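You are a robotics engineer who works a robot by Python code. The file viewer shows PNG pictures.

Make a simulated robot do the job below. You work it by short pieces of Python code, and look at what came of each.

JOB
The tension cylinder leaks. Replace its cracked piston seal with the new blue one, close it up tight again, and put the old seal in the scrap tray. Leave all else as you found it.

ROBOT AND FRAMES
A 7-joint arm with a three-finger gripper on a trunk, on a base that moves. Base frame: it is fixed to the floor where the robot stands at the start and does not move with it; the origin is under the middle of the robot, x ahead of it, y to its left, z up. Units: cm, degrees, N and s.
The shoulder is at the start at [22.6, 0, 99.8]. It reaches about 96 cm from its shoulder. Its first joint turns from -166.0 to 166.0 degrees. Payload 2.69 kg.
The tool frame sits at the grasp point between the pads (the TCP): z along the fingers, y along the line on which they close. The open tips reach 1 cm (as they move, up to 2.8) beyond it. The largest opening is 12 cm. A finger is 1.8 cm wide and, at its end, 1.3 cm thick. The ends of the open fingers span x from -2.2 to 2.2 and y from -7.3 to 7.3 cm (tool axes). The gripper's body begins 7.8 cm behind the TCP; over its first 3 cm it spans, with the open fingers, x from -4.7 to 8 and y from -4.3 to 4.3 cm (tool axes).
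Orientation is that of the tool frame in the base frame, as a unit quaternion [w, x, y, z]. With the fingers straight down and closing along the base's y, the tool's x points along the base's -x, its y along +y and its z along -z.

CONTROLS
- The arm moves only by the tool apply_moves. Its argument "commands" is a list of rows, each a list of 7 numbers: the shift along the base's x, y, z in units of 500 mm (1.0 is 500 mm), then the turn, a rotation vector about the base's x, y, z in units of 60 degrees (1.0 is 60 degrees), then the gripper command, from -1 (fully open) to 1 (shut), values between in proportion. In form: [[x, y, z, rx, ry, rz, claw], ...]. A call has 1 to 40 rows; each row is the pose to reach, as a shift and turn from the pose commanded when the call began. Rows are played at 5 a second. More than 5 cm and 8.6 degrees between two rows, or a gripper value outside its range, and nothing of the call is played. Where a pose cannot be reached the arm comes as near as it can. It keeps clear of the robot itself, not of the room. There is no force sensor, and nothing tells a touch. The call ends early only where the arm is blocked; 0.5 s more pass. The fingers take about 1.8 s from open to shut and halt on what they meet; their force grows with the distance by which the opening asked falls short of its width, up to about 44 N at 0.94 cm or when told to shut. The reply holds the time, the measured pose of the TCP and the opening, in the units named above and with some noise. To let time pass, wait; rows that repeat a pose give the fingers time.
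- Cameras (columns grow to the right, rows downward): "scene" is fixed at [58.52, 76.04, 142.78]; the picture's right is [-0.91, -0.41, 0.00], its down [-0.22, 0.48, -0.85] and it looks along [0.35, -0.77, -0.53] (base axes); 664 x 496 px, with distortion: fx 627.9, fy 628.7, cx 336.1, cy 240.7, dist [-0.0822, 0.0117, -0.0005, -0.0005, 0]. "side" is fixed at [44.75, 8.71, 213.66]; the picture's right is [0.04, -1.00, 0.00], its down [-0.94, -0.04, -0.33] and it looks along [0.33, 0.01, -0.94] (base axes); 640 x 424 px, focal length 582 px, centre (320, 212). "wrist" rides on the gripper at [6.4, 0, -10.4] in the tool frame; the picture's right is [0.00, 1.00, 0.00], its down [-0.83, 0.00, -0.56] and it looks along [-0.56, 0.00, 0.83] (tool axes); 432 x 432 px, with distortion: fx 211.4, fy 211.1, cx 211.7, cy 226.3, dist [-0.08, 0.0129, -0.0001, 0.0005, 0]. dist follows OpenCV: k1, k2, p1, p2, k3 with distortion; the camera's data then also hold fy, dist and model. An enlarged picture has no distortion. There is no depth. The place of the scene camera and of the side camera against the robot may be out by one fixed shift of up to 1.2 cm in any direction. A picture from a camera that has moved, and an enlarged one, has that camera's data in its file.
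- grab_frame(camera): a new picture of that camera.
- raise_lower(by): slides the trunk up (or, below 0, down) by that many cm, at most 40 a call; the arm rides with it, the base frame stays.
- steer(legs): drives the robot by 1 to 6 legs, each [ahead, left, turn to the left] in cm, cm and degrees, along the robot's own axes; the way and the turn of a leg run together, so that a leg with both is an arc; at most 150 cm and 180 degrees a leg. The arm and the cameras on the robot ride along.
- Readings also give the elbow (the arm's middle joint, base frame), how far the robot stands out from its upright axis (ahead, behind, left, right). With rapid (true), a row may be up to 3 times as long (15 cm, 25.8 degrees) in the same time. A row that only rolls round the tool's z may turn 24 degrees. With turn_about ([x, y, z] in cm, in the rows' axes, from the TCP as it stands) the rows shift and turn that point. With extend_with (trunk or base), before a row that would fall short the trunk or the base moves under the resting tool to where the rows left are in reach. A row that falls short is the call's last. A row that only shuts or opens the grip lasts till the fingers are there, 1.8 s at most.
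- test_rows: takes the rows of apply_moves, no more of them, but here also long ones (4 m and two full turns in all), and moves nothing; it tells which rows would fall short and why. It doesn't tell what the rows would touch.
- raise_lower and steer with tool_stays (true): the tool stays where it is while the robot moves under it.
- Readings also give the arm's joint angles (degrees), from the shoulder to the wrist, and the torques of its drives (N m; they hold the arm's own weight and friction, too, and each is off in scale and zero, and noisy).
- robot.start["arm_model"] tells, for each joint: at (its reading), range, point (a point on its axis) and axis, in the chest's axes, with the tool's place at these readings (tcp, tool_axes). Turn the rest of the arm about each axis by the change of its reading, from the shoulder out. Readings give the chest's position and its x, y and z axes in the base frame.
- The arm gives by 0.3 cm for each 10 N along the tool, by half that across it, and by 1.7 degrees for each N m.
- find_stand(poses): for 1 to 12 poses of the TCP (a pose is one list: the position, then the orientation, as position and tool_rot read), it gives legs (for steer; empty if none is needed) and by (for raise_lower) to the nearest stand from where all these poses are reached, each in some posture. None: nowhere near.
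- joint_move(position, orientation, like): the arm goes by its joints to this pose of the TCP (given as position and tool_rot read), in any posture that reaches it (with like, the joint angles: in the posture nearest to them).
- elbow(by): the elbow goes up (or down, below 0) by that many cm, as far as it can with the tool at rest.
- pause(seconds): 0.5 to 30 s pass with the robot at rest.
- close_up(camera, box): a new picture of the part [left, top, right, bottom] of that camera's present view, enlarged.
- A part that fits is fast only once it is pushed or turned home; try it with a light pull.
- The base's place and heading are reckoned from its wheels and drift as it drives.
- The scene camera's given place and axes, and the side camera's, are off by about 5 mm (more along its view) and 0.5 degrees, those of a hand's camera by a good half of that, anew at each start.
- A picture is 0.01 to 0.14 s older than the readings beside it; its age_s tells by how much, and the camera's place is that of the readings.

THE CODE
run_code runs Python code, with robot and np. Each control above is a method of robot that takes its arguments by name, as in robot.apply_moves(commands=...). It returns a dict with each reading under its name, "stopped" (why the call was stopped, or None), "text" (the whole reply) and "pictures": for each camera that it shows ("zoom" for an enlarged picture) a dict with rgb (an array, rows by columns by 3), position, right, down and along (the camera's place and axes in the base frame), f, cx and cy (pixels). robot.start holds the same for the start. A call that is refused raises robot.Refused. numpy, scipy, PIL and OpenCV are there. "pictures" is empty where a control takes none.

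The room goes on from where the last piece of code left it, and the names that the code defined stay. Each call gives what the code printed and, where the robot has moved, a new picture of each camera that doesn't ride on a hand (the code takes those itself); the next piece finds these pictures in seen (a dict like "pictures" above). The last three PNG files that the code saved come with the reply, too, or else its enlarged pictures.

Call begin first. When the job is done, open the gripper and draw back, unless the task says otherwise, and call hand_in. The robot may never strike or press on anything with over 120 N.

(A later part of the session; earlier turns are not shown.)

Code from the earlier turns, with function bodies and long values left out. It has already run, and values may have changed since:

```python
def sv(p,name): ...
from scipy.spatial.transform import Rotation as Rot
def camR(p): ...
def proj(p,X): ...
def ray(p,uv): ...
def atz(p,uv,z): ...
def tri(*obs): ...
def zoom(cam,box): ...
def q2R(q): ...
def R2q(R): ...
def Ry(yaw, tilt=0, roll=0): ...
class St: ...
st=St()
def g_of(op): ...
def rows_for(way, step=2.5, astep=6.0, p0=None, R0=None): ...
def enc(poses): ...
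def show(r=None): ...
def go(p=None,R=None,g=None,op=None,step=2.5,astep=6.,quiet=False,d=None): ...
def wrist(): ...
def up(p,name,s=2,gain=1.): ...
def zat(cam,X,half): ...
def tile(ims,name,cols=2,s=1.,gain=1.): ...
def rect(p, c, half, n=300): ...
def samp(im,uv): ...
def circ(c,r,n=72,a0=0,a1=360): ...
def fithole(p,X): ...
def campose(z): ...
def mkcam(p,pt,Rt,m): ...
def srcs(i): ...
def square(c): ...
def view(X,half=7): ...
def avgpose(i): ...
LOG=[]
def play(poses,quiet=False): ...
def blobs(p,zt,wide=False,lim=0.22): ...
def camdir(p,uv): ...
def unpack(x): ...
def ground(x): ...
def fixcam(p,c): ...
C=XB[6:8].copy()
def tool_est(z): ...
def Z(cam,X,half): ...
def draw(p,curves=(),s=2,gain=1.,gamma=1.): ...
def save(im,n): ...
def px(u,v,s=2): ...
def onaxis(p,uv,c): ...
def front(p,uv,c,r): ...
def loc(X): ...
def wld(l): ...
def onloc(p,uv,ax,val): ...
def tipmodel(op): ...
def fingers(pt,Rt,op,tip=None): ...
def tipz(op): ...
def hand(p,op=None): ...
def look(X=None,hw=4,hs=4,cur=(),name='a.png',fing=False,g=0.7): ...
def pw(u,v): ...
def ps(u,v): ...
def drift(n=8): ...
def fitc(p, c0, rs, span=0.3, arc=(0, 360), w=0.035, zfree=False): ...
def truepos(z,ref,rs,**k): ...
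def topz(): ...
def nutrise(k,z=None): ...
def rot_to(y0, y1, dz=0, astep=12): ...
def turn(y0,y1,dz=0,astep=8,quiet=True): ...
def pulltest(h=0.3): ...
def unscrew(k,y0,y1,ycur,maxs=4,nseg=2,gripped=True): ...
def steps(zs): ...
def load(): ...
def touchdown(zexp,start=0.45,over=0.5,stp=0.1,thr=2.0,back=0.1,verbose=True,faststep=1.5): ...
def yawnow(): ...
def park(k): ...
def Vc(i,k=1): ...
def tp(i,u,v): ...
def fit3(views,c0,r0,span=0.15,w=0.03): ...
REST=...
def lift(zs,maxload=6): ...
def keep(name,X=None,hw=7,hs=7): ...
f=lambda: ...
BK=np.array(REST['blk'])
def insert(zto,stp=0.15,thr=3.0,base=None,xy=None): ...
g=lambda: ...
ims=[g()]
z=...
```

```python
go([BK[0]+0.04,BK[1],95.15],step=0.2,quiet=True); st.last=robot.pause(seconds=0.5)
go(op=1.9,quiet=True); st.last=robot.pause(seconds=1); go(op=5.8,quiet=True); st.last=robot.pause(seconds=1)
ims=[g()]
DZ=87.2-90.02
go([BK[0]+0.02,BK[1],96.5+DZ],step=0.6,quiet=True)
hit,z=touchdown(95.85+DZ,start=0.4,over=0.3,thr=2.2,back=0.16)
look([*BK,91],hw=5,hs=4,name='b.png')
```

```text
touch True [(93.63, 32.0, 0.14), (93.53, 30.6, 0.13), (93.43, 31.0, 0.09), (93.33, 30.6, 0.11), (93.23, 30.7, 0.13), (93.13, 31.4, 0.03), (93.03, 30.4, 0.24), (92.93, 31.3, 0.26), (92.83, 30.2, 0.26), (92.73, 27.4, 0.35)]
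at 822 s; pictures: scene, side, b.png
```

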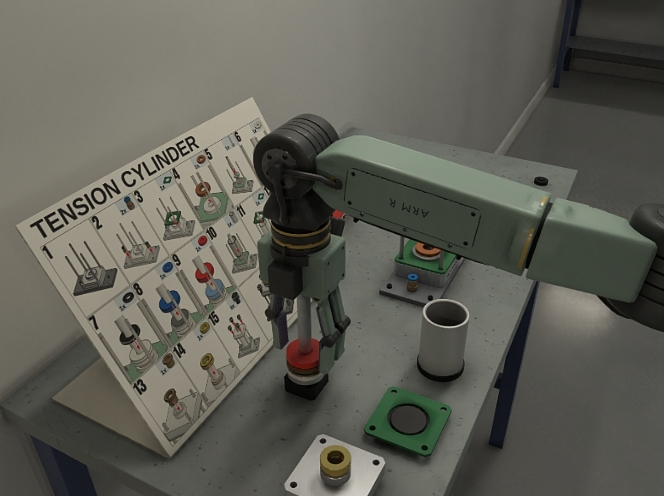

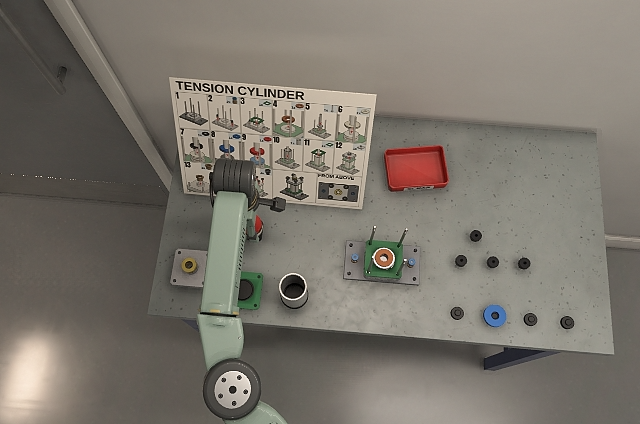

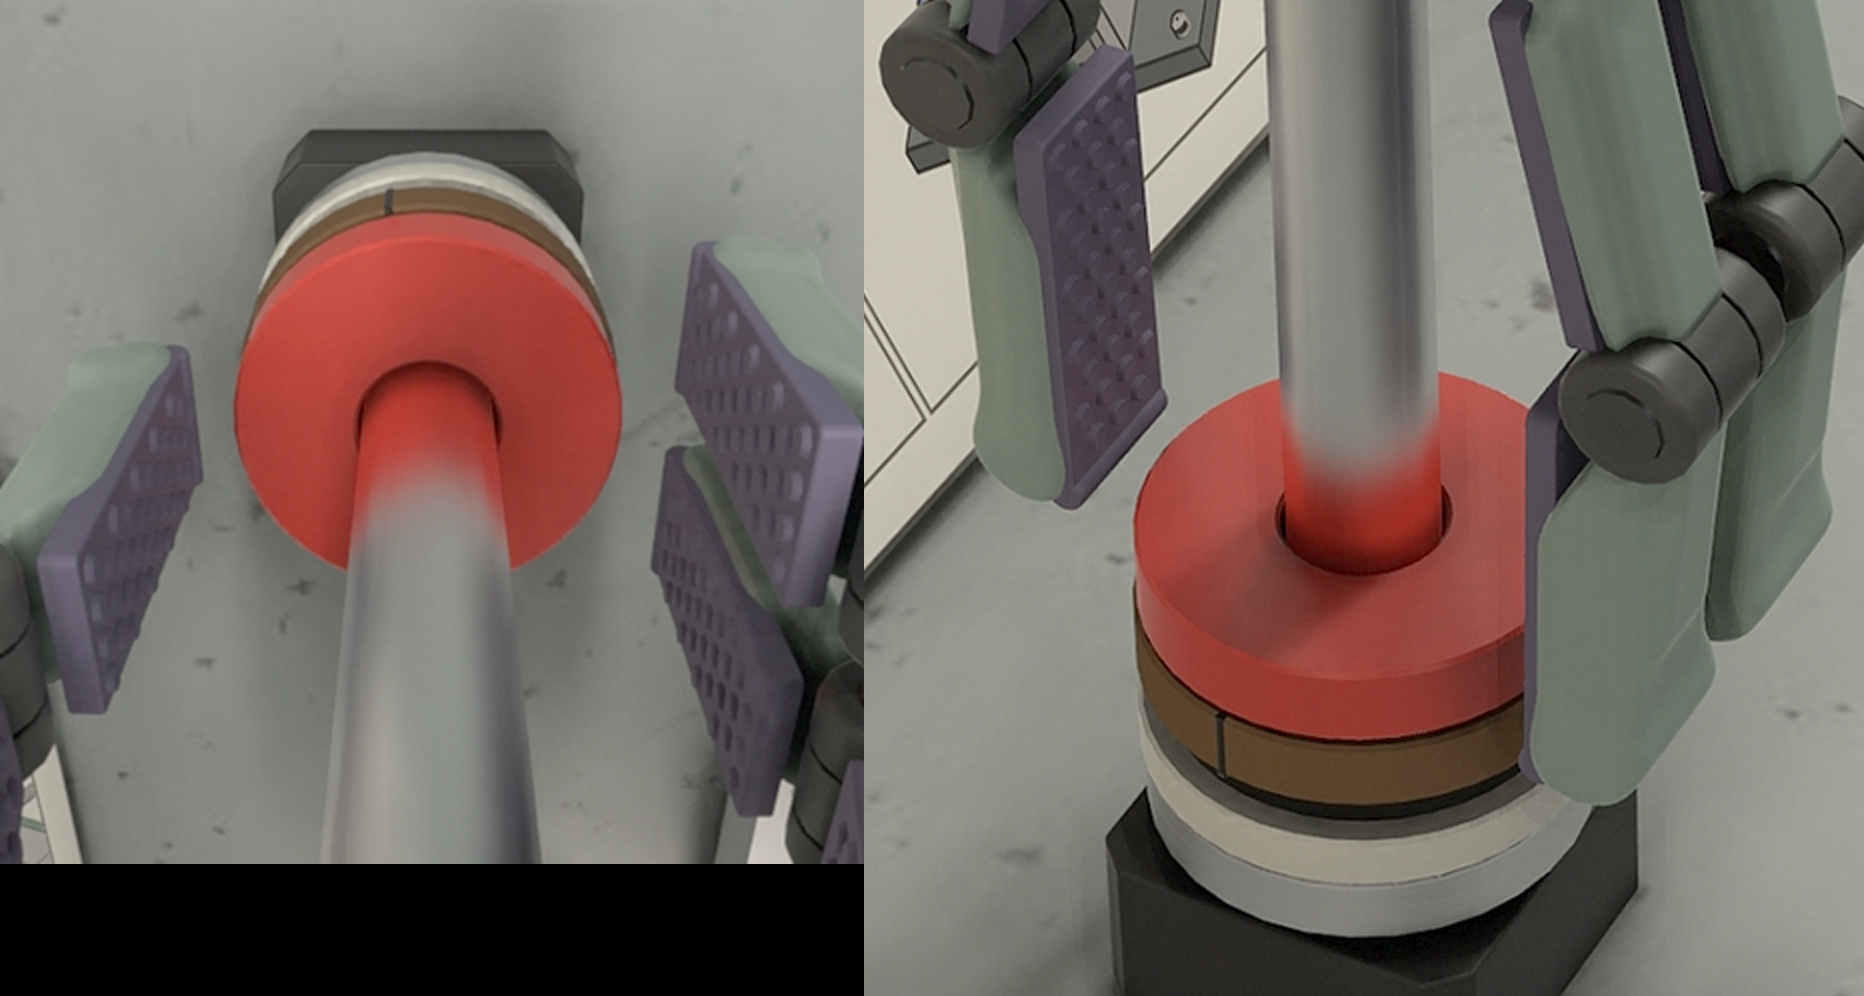

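```python
ZR=st.p[2]; print(ZR)
go(op=5.0,quiet=True); go(g=1); st.last=robot.pause(seconds=1); print(load())
g=lambda: draw(Z('scene',[*BK,89.5],4),[],2,1.3,.7)[150:996,330:1000]
ims=[g()]
for z in [0.15,0.3,0.45,0.6]:
    go([st.p[0],st.p[1],ZR+z],quiet=True); l=load(); st.last=robot.pause(seconds=1); print(z,l,load(),np.array(st.last['position'])-st.p,st.last['opening'])
ims.append(g()); tile(ims,'a.png',3)
```

```text
92.89000000000004
t 823.4 p [84.72, 25.28, 93.1] ypr [86.84 -0.16  0.17] err [-0.03  0.06  0.21] op 4.61 j [-47.3, 103.4, 92.9, 49.6, 77.9, 96.6, 90.5] tq [-0.63, 24.48, -6.75, -0.84, 0.06, 0.32, 0.43] stop None
31.259999999999998
0.15 33.68 34.04 [-0.02  0.07  0.06] 4.61
0.3 35.74 34.19 [-0.05 -0.01  0.02] 4.61
0.45 34.72 34.230000000000004 [0.02 0.08 0.12] 4.61
0.6 33.57 34.42 [-0.06  0.11  0.07] 4.61
at 830 s; pictures: scene, side
```

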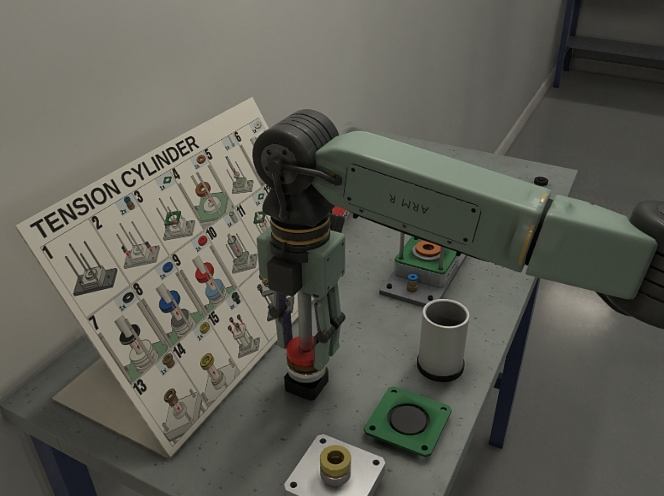

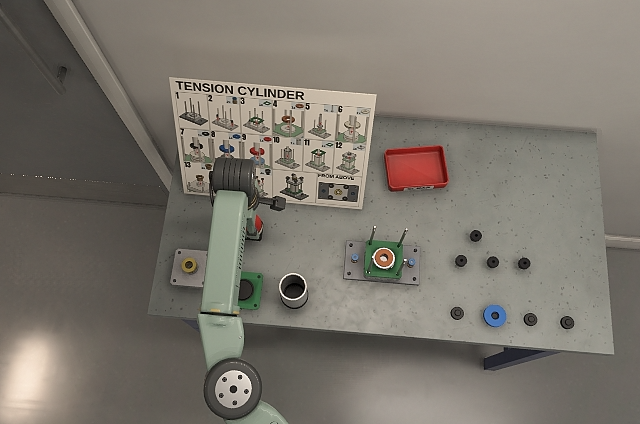

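```python
AM=robot.start['arm_model']
def fk(q):
    R=np.eye(3); t=np.zeros(3); ax=[];pt=[]
    for a,p,q0,qi in zip(AM['axis'],AM['point'],AM['at'],q):
        a=R@np.array(a); p=R@np.array(p)+t; ax.append(a); pt.append(p)
        Q=Rot.from_rotvec(a/np.linalg.norm(a)*np.radians(qi-q0)).as_matrix(); R=Q@R; t=Q@(t-p)+p
    return R@np.array(AM['tcp'])+t,np.array(ax),np.array(pt)
def tq(n=3):
    T=[]
    for i in range(n): st.last=robot.pause(seconds=0.5); T.append(st.last['joint torques'])
    return np.mean(T,0)
def wrench(dt):
    # force (N) and moment (N m, about the TCP) that the hand exerts, base axes
    p,ax,pt=fk(st.last['joint angles']); JT=np.c_[np.cross(ax,(p-pt)/100),ax]
    W=1/np.array([0.5,0.5,0.4,0.4,0.12,0.1,0.05]); return np.linalg.lstsq(JT*W[:,None],dt*W,rcond=None)[0]
print(fk(st.last['joint angles'])[0]+st.last['chest position'],st.last['position'])
go([BK[0]+0.02,BK[1],ZR+0.25],step=0.2,quiet=True); T0=tq(4); print(T0)
P00=st.p.copy(); R00=st.R; PIV=np.array([*BK,86.25])
def lean(a,extra=(0,0,0),**k):
    Q=Rot.from_euler('y',-a,degrees=True)   # top goes toward -x
    return go(PIV+Q.apply(P00-PIV)+np.array(extra),Q*R00,step=0.2,astep=1.,quiet=True,**k)
gb=lambda: draw(Z('scene',[*BK,88.5],4),[],2,1.3,.7)[150:996,340:1000]
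ims=[gb()]
for a in [2,4,5.5,7,8]:
    lean(a); w=wrench(tq(2)-T0); print(a,w.round(1),LOG[-1][1],LOG[-1][2],st.last['opening'])
    if a==4: ims.append(gb())
    if abs(w[0])>7: break
ims.append(gb()); tile(ims,'a.png',3)
```

```text
[84.818 25.165 93.563] [84.69, 25.33, 93.56]
[-0.44  26.558 -8.185 -0.823 -0.033  0.3    0.43 ]
2 [-0.5 -1.  -0.8 -0.  -0.2 -0. ] [-0.04  -0.01   0.103] [ 0.036  0.134 -0.106] 4.61
4 [-0.8  0.2 -0.9  0.  -0.4  0. ] [0.031 0.02  0.005] [ 0.146  0.024 -0.101] 4.61
5.5 [ 3.4  0.9 -1.  -0.4  0.6 -0.1] [ 0.07 -0.04  0.07] [ 0.107  0.064 -0.022] 4.61
7 [-2.5 -1.  -1.9 -0.2 -0.6  0. ] [ 0.17  -0.04   0.079] [0.066 0.103 0.056] 4.61
8 [-4.2 -1.2 -2.6 -0.2 -0.9 -0. ] [ 0.059 -0.02   0.044] [ 0.139  0.374 -0.101] 4.61
at 842 s; pictures: scene, side, a.png
```

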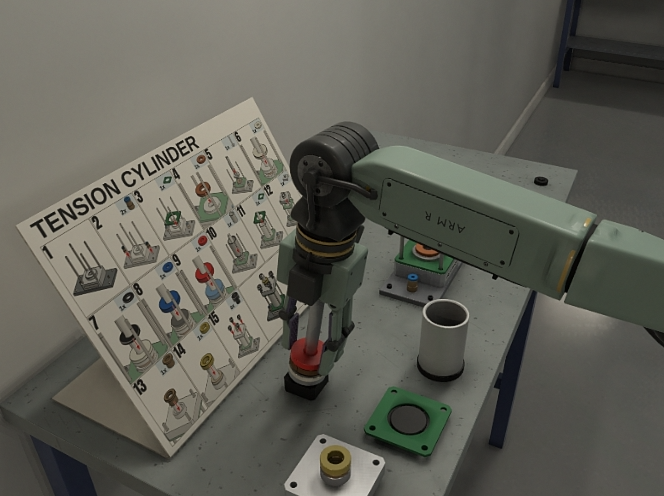

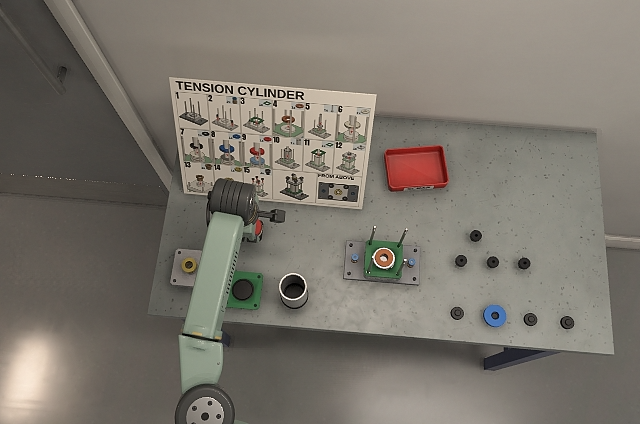

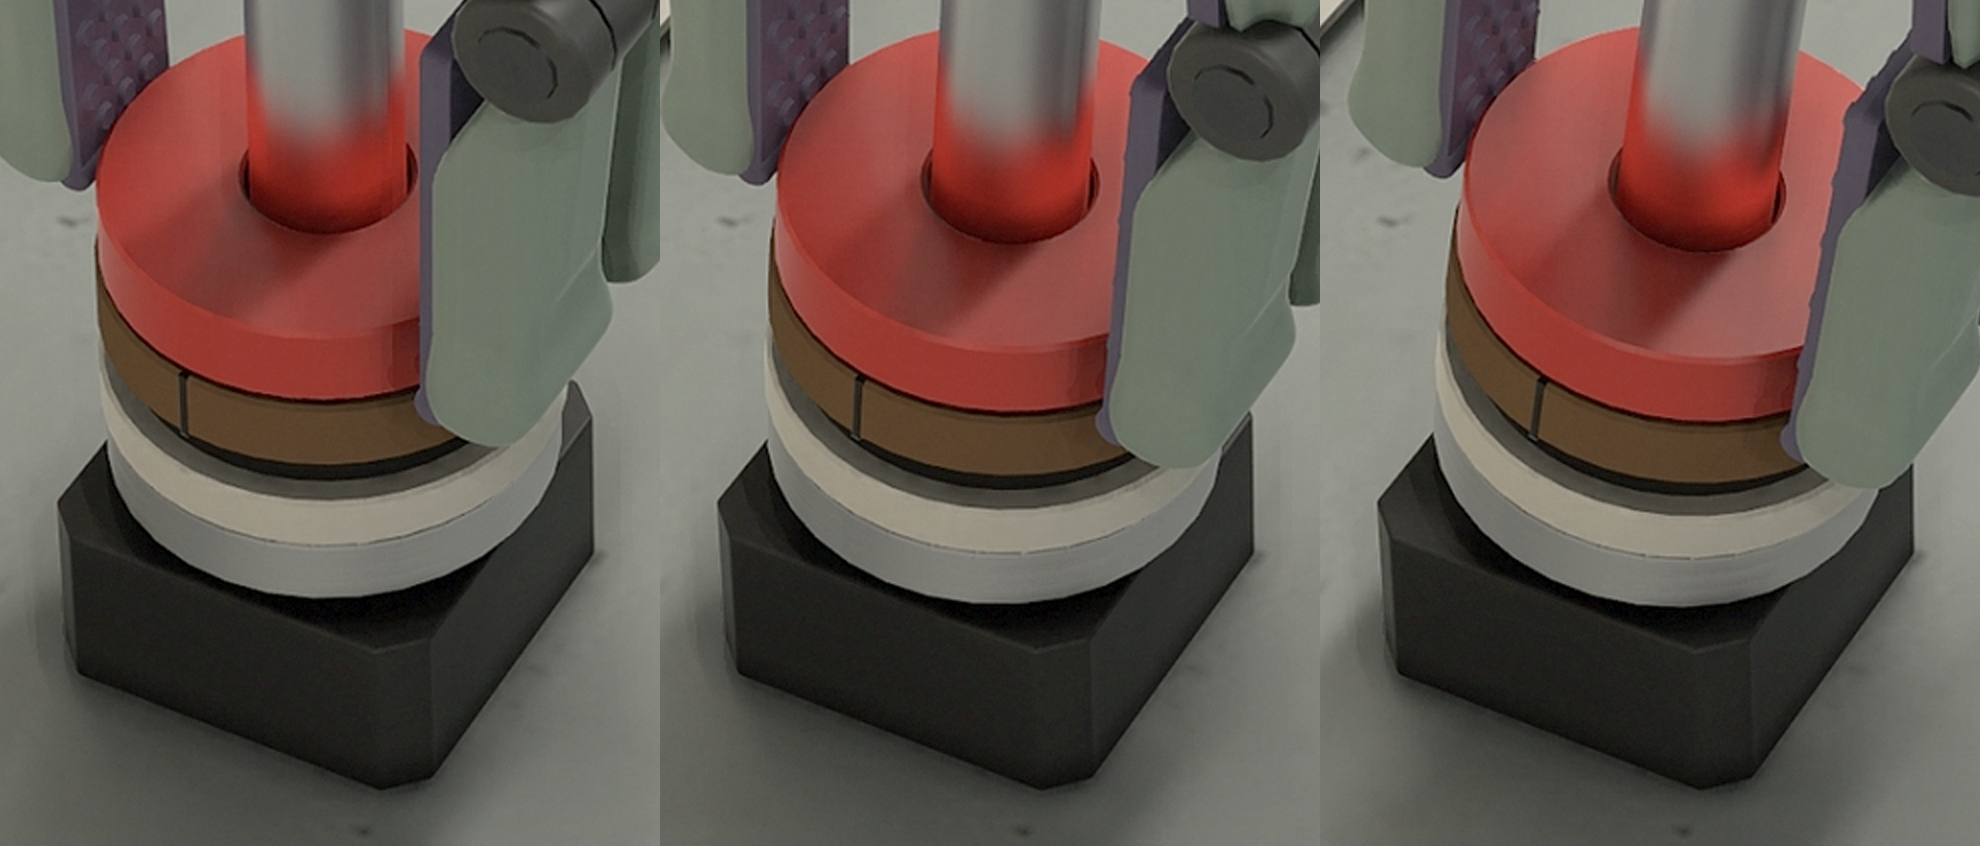

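```python
ims=[]
for ex in [-0.1,-0.2,-0.3]:
    lean(8,(ex,0,0)); w=wrench(tq(2)-T0); print('side',ex,w.round(1),LOG[-1][1],LOG[-1][2],st.last['opening'])
    if w[0]<-11: break
ims.append(gb())
ax=Rot.from_euler('y',-8,degrees=True).apply([0,0,1])
for h in [0.15,0.3,0.45]:
    lean(8,np.array([ex,0,0])+ax*h); w=wrench(tq(2)-T0); print('pull',h,w.round(1),LOG[-1][1],LOG[-1][2],st.last['opening'])
    if h>0.2: ims.append(gb())
tile(ims,'a.png',3)
```

```text
side -0.1 [-5.9 -0.2 -3.3 -0.1 -1.1 -0. ] [ 0.139 -0.02   0.044] [ 0.125  0.045 -0.023] 4.61
side -0.2 [-8.2 -1.5 -3.7 -0.  -1.  -0. ] [ 0.219 -0.01   0.044] [ 0.052  0.134 -0.107] 4.61
side -0.3 [-9.2 -2.4 -3.2 -0.2 -0.5 -0. ] [ 0.299 -0.09   0.144] [ 0.29  -0.282 -0.174] 4.61
pull 0.15 [-10.7  -1.1  -1.1  -0.2  -0.5  -0.1] [ 0.3   -0.1    0.006] [ 0.369 -0.365 -0.168] 4.61
pull 0.3 [-8.3 -1.4  0.9 -0.4 -0.  -0.1] [ 0.311 -0.09  -0.133] [ 0.271 -0.605 -0.013] 4.61
pull 0.45 [-4.2  0.3 -3.3 -0.3 -0.1 -0.1] [ 0.252 -0.03   0.269] [ 0.129 -0.278 -0.185] 4.61
at 850 s; pictures: scene, side, a.png
```

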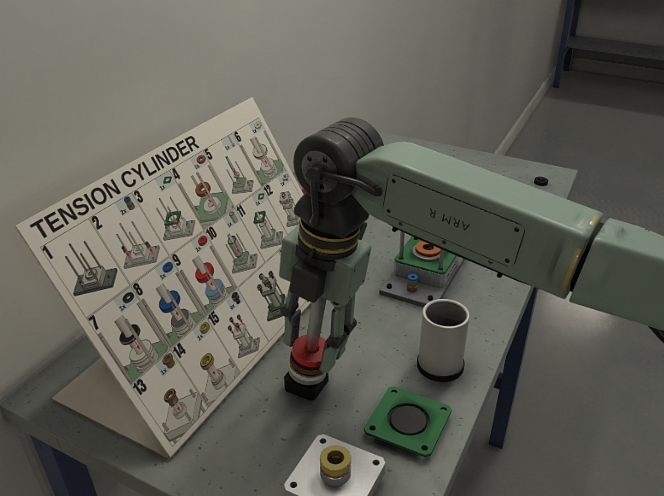

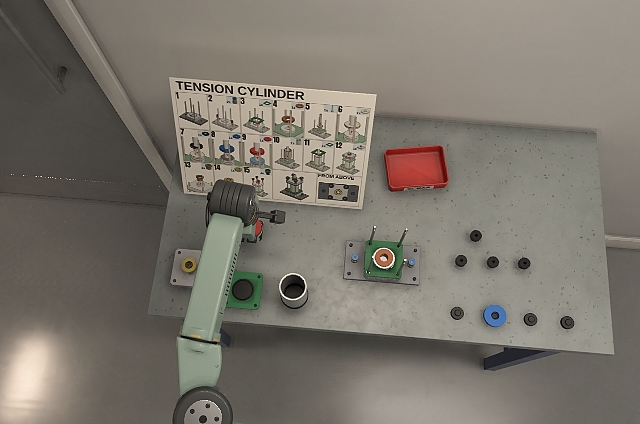

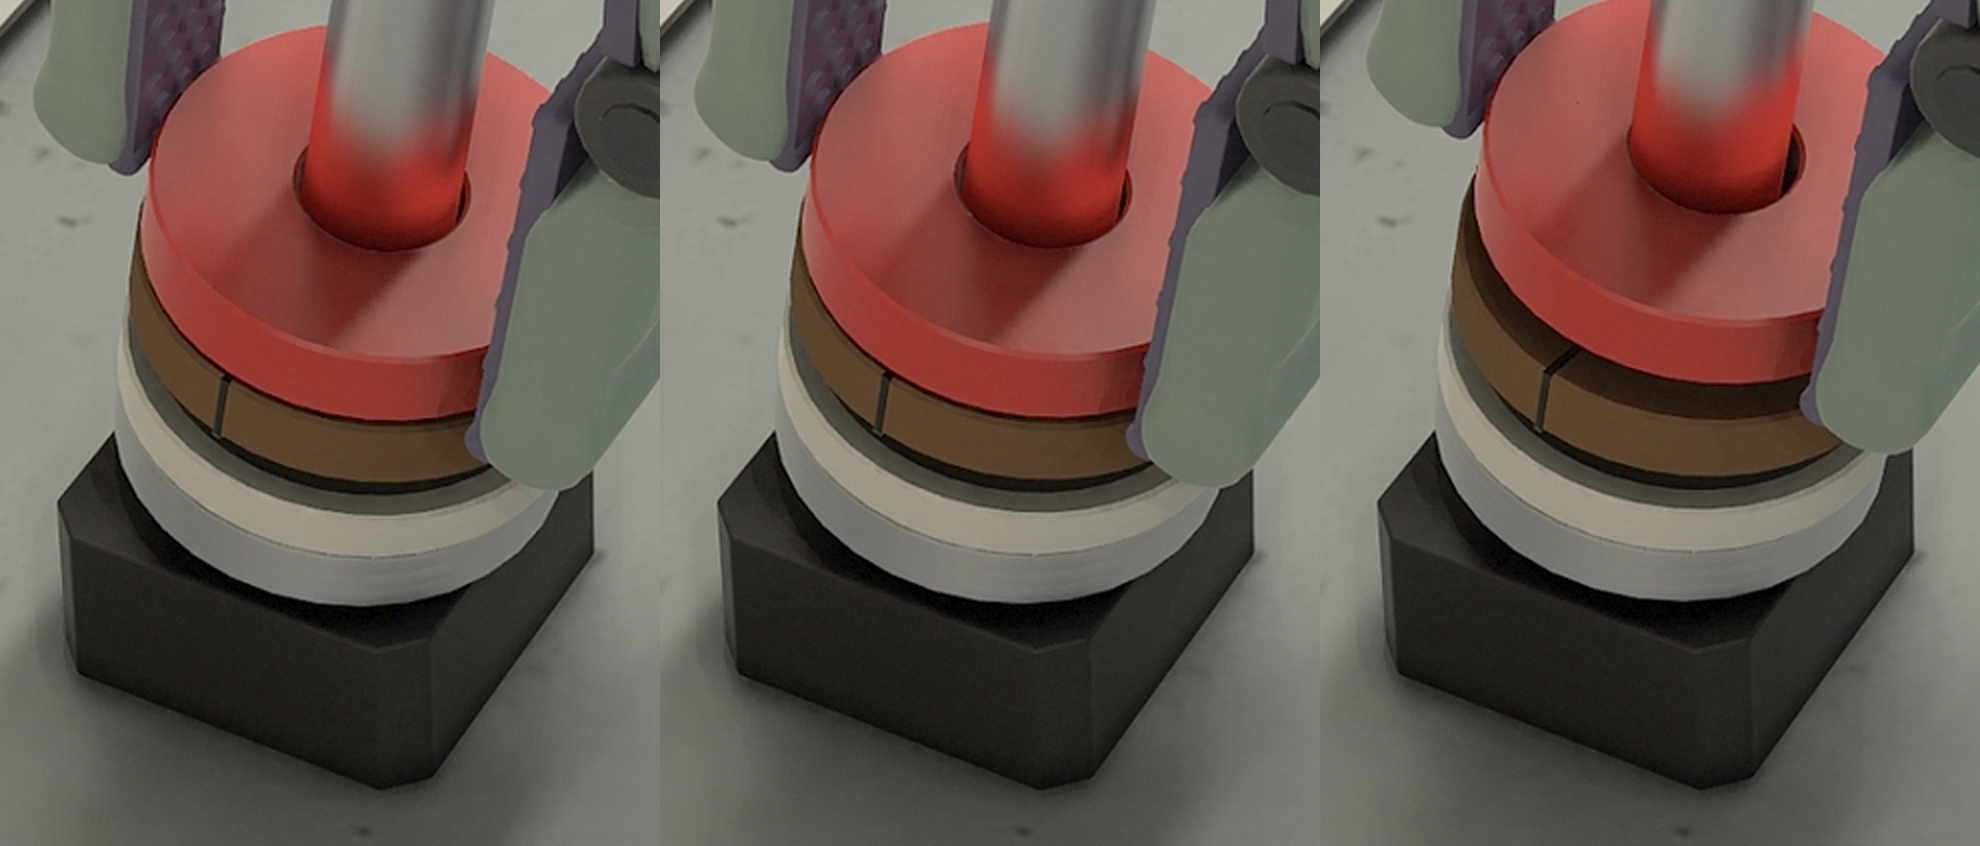

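```python
def axv(a): return Rot.from_euler('y',-a,degrees=True).apply([0,0,1])
lean(8,np.array([-0.1,0,0])+axv(8)*0.7); lean(8,axv(8)*1.2)
for a in [6,4,2,0]: lean(a,axv(a)*1.2)
print(wrench(tq(2)-T0).round(1)); ims=[gb()]
for h in [2,3,4.5,6,7.5,9]:
    go(P00+[0,0,h],step=0.5,quiet=True); print(h,round(load(),1),LOG[-1][1])
    if load()>33: raise RuntimeError('piston rises')
ims.append(gb()); tile(ims,'b.png')
look([*BK,97],hw=5,hs=7)
```

```text
[-0.5  0.5 -3.3 -0.  -0.1 -0. ]
2 31.3 [-0.08 -0.14  0.13]
3 30.5 [-0.03  0.01  0.23]
4.5 30.5 [ 0.03 -0.05  0.25]
6 31.4 [-0.06  0.06  0.3 ]
7.5 31.3 [-0.01  0.01  0.2 ]
9 30.1 [0.06 0.08 0.08]
at 862 s; pictures: scene, side, b.png, a.png
```

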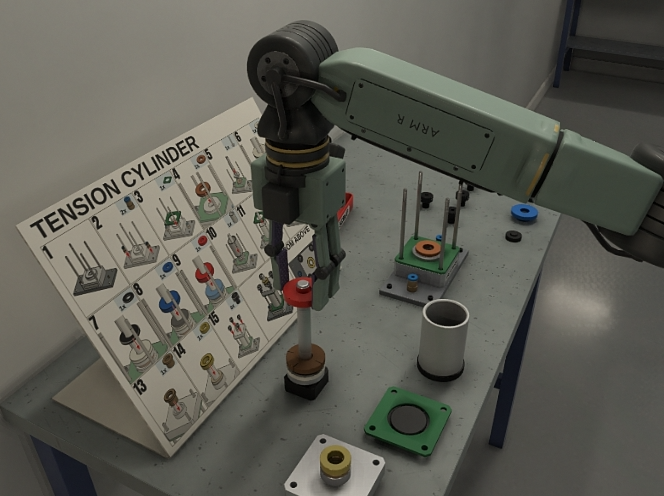

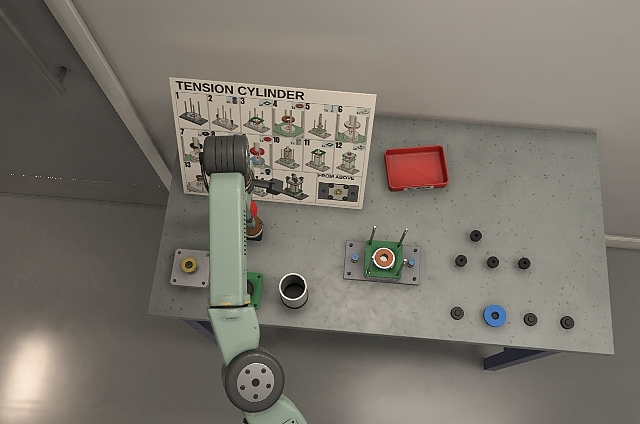

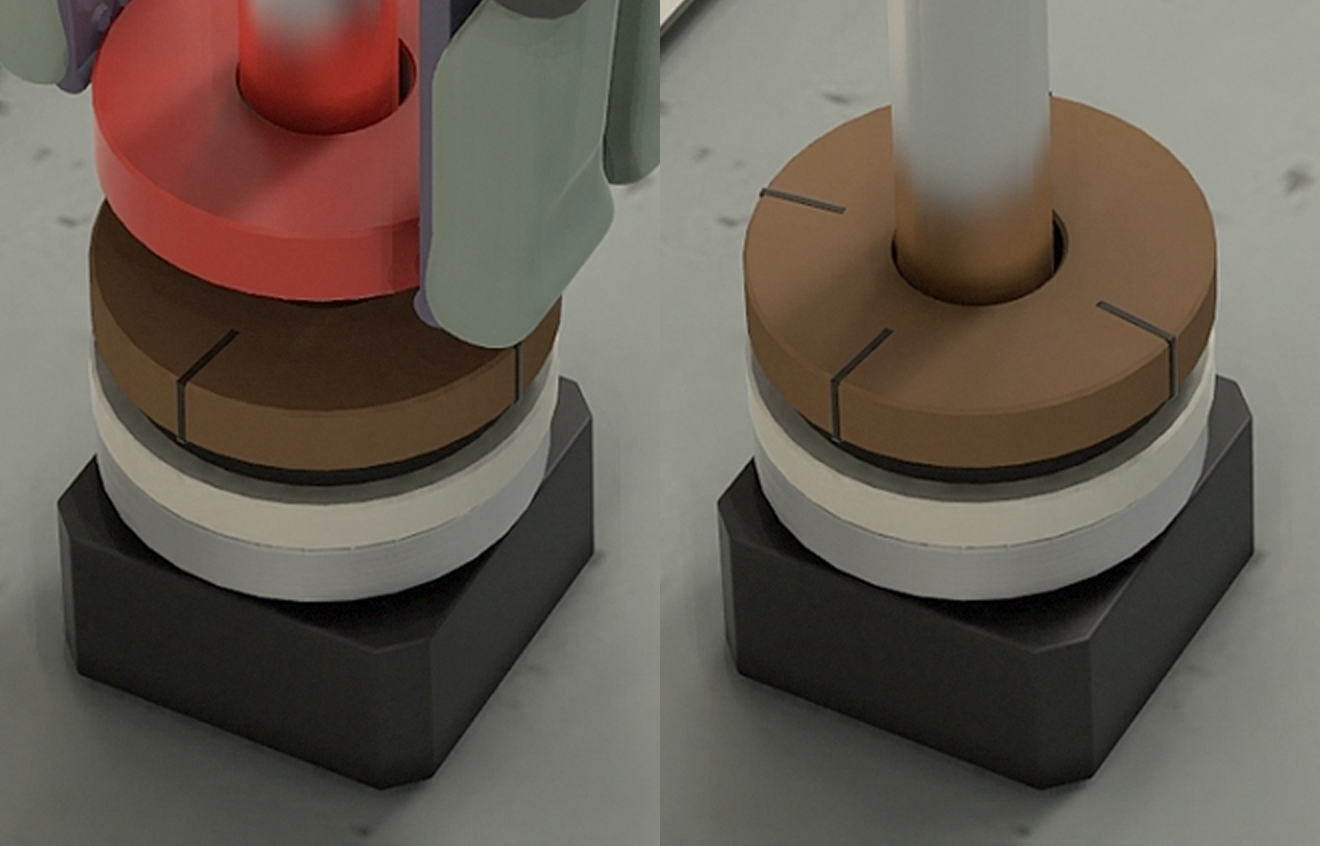

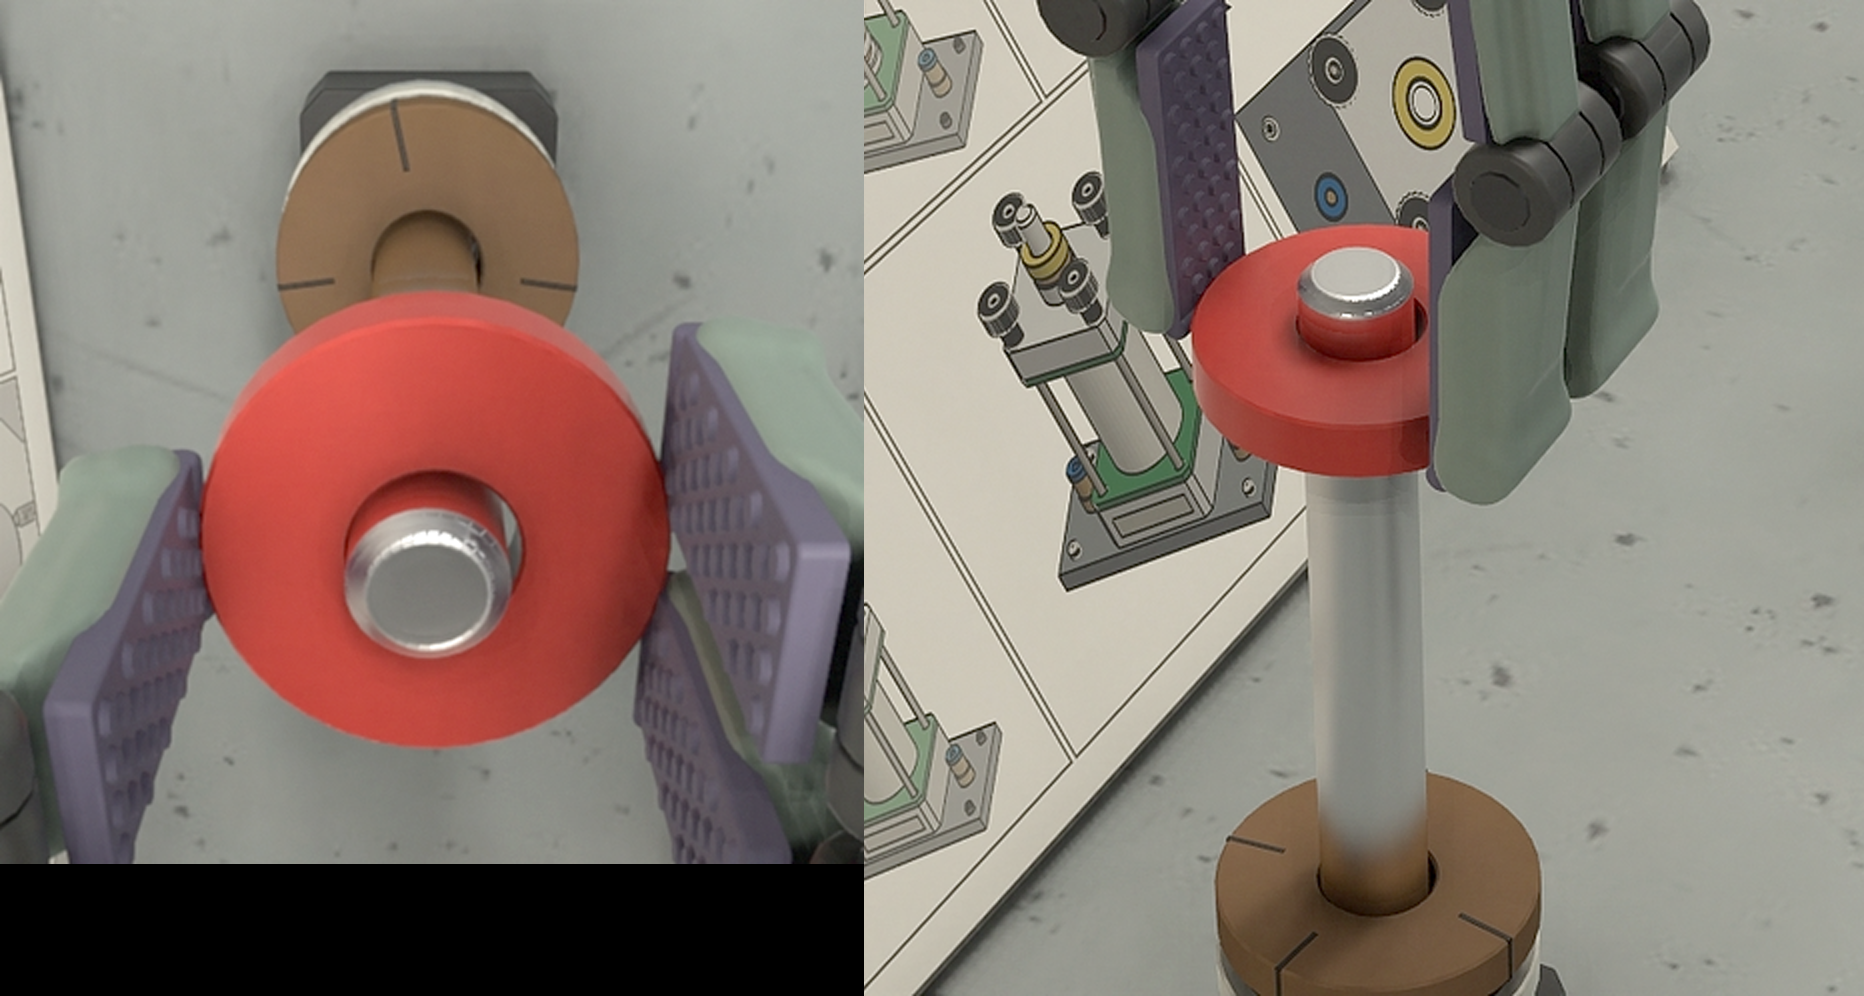

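```python
for z in [104.2,104.6,105.2]: print(z,robot.test_rows(commands=enc([(np.array([st.p[0],st.p[1],z]),st.R,1)]))['text'][:150])
keep('red102',[*BK,99],hw=5,hs=5)
go([st.p[0]+0.03,st.p[1],104.3],step=0.4)
look([*BK,100],hw=5,hs=7)
```

```text
104.2 every row is in reach
104.6 every row is in reach
105.2 every row is in reach
t 863.4 p [84.76, 25.24, 104.36] ypr [87.08  0.08  0.08] err [-0.02  0.02  0.06] op 4.61 j [-38.1, 111.2, 92.0, 30.1, 77.3, 107.3, 99.3] tq [-1.21, 24.94, -4.74, -0.13, 0.12, 0.21, 0.48] stop None
at 863 s; pictures: scene, side, a.png
```

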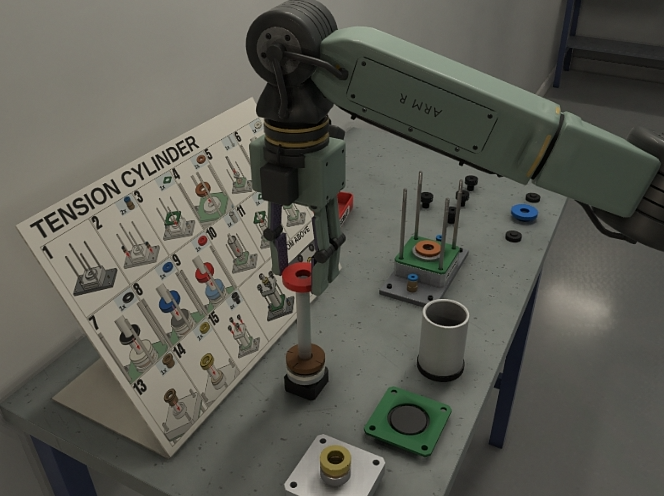

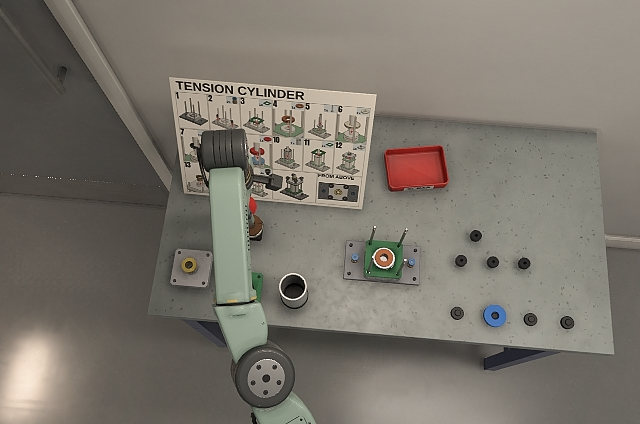

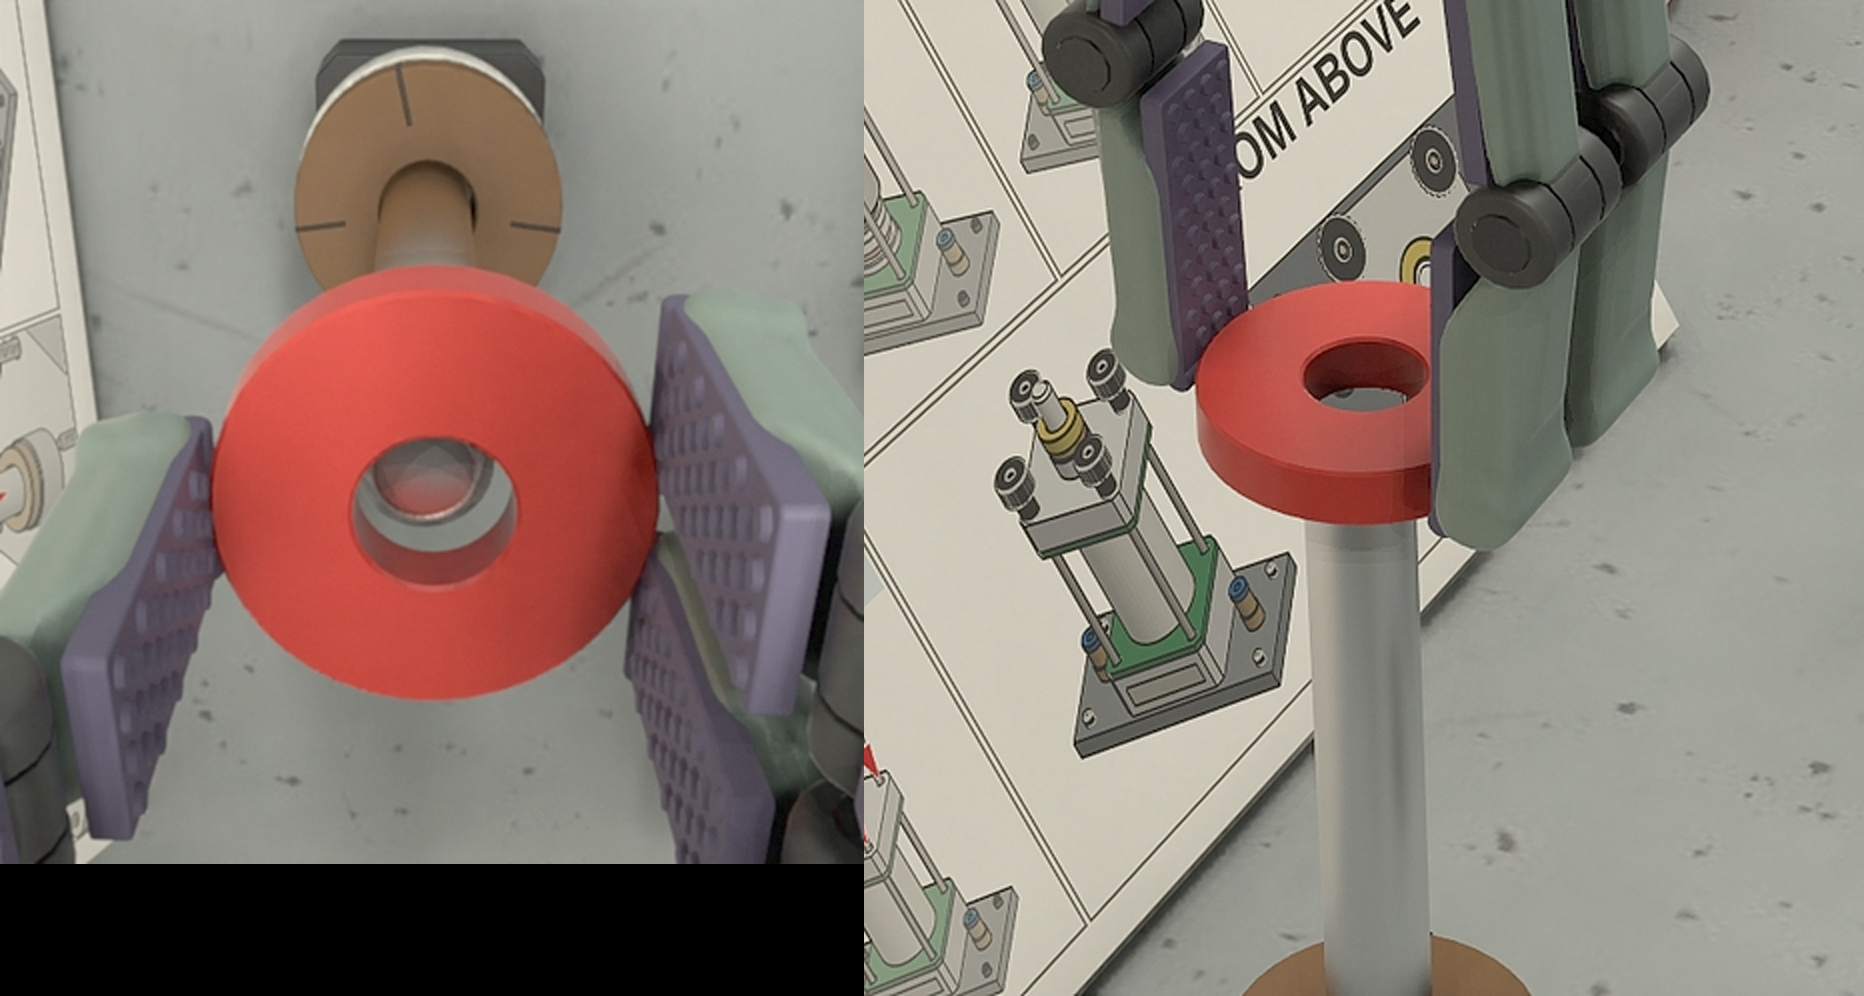

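```python
go([st.p[0],st.p[1],105.0],step=0.4,quiet=True); go([80,22,106],step=1.5,quiet=True); go([70,5,108],quiet=True); go([67.5,-16,106],quiet=True)
S1=np.array(REST['s1']); go([*S1,96],quiet=True); go([*S1,90],step=1.5)
look([*S1,86.5],hw=5,hs=4,name='b.png',cur=[circ([*S1,90-3.12+0.8],0.88,24)])
hit,z=touchdown(88.8,start=0.5,over=0.35,thr=1.6,back=0.08)
look([*S1,86.5],hw=5,hs=4,cur=[circ([*S1,86.47],0.88,24)])
```

```text
t 872.5 p [67.42, -21.07, 90.02] ypr [87.08  0.08  0.08] err [-0.06 -0.11  0.02] op 4.61 j [-27.7, 107.2, 88.9, 102.6, 72.9, 87.3, 18.3] tq [-1.15, 17.14, -10.03, -1.26, 0.18, 0.12, 0.39] stop None
touch True [(89.5, 26.5, 0.15), (89.4, 26.2, 0.26), (89.3, 26.4, 0.24), (89.2, 26.4, 0.16), (89.1, 27.0, 0.26), (89.0, 25.3, 0.31), (88.9, 27.0, 0.18), (88.8, 25.9, 0.15), (88.7, 24.0, 0.25)]
at 877 s; pictures: scene, side, b.png, a.png
```

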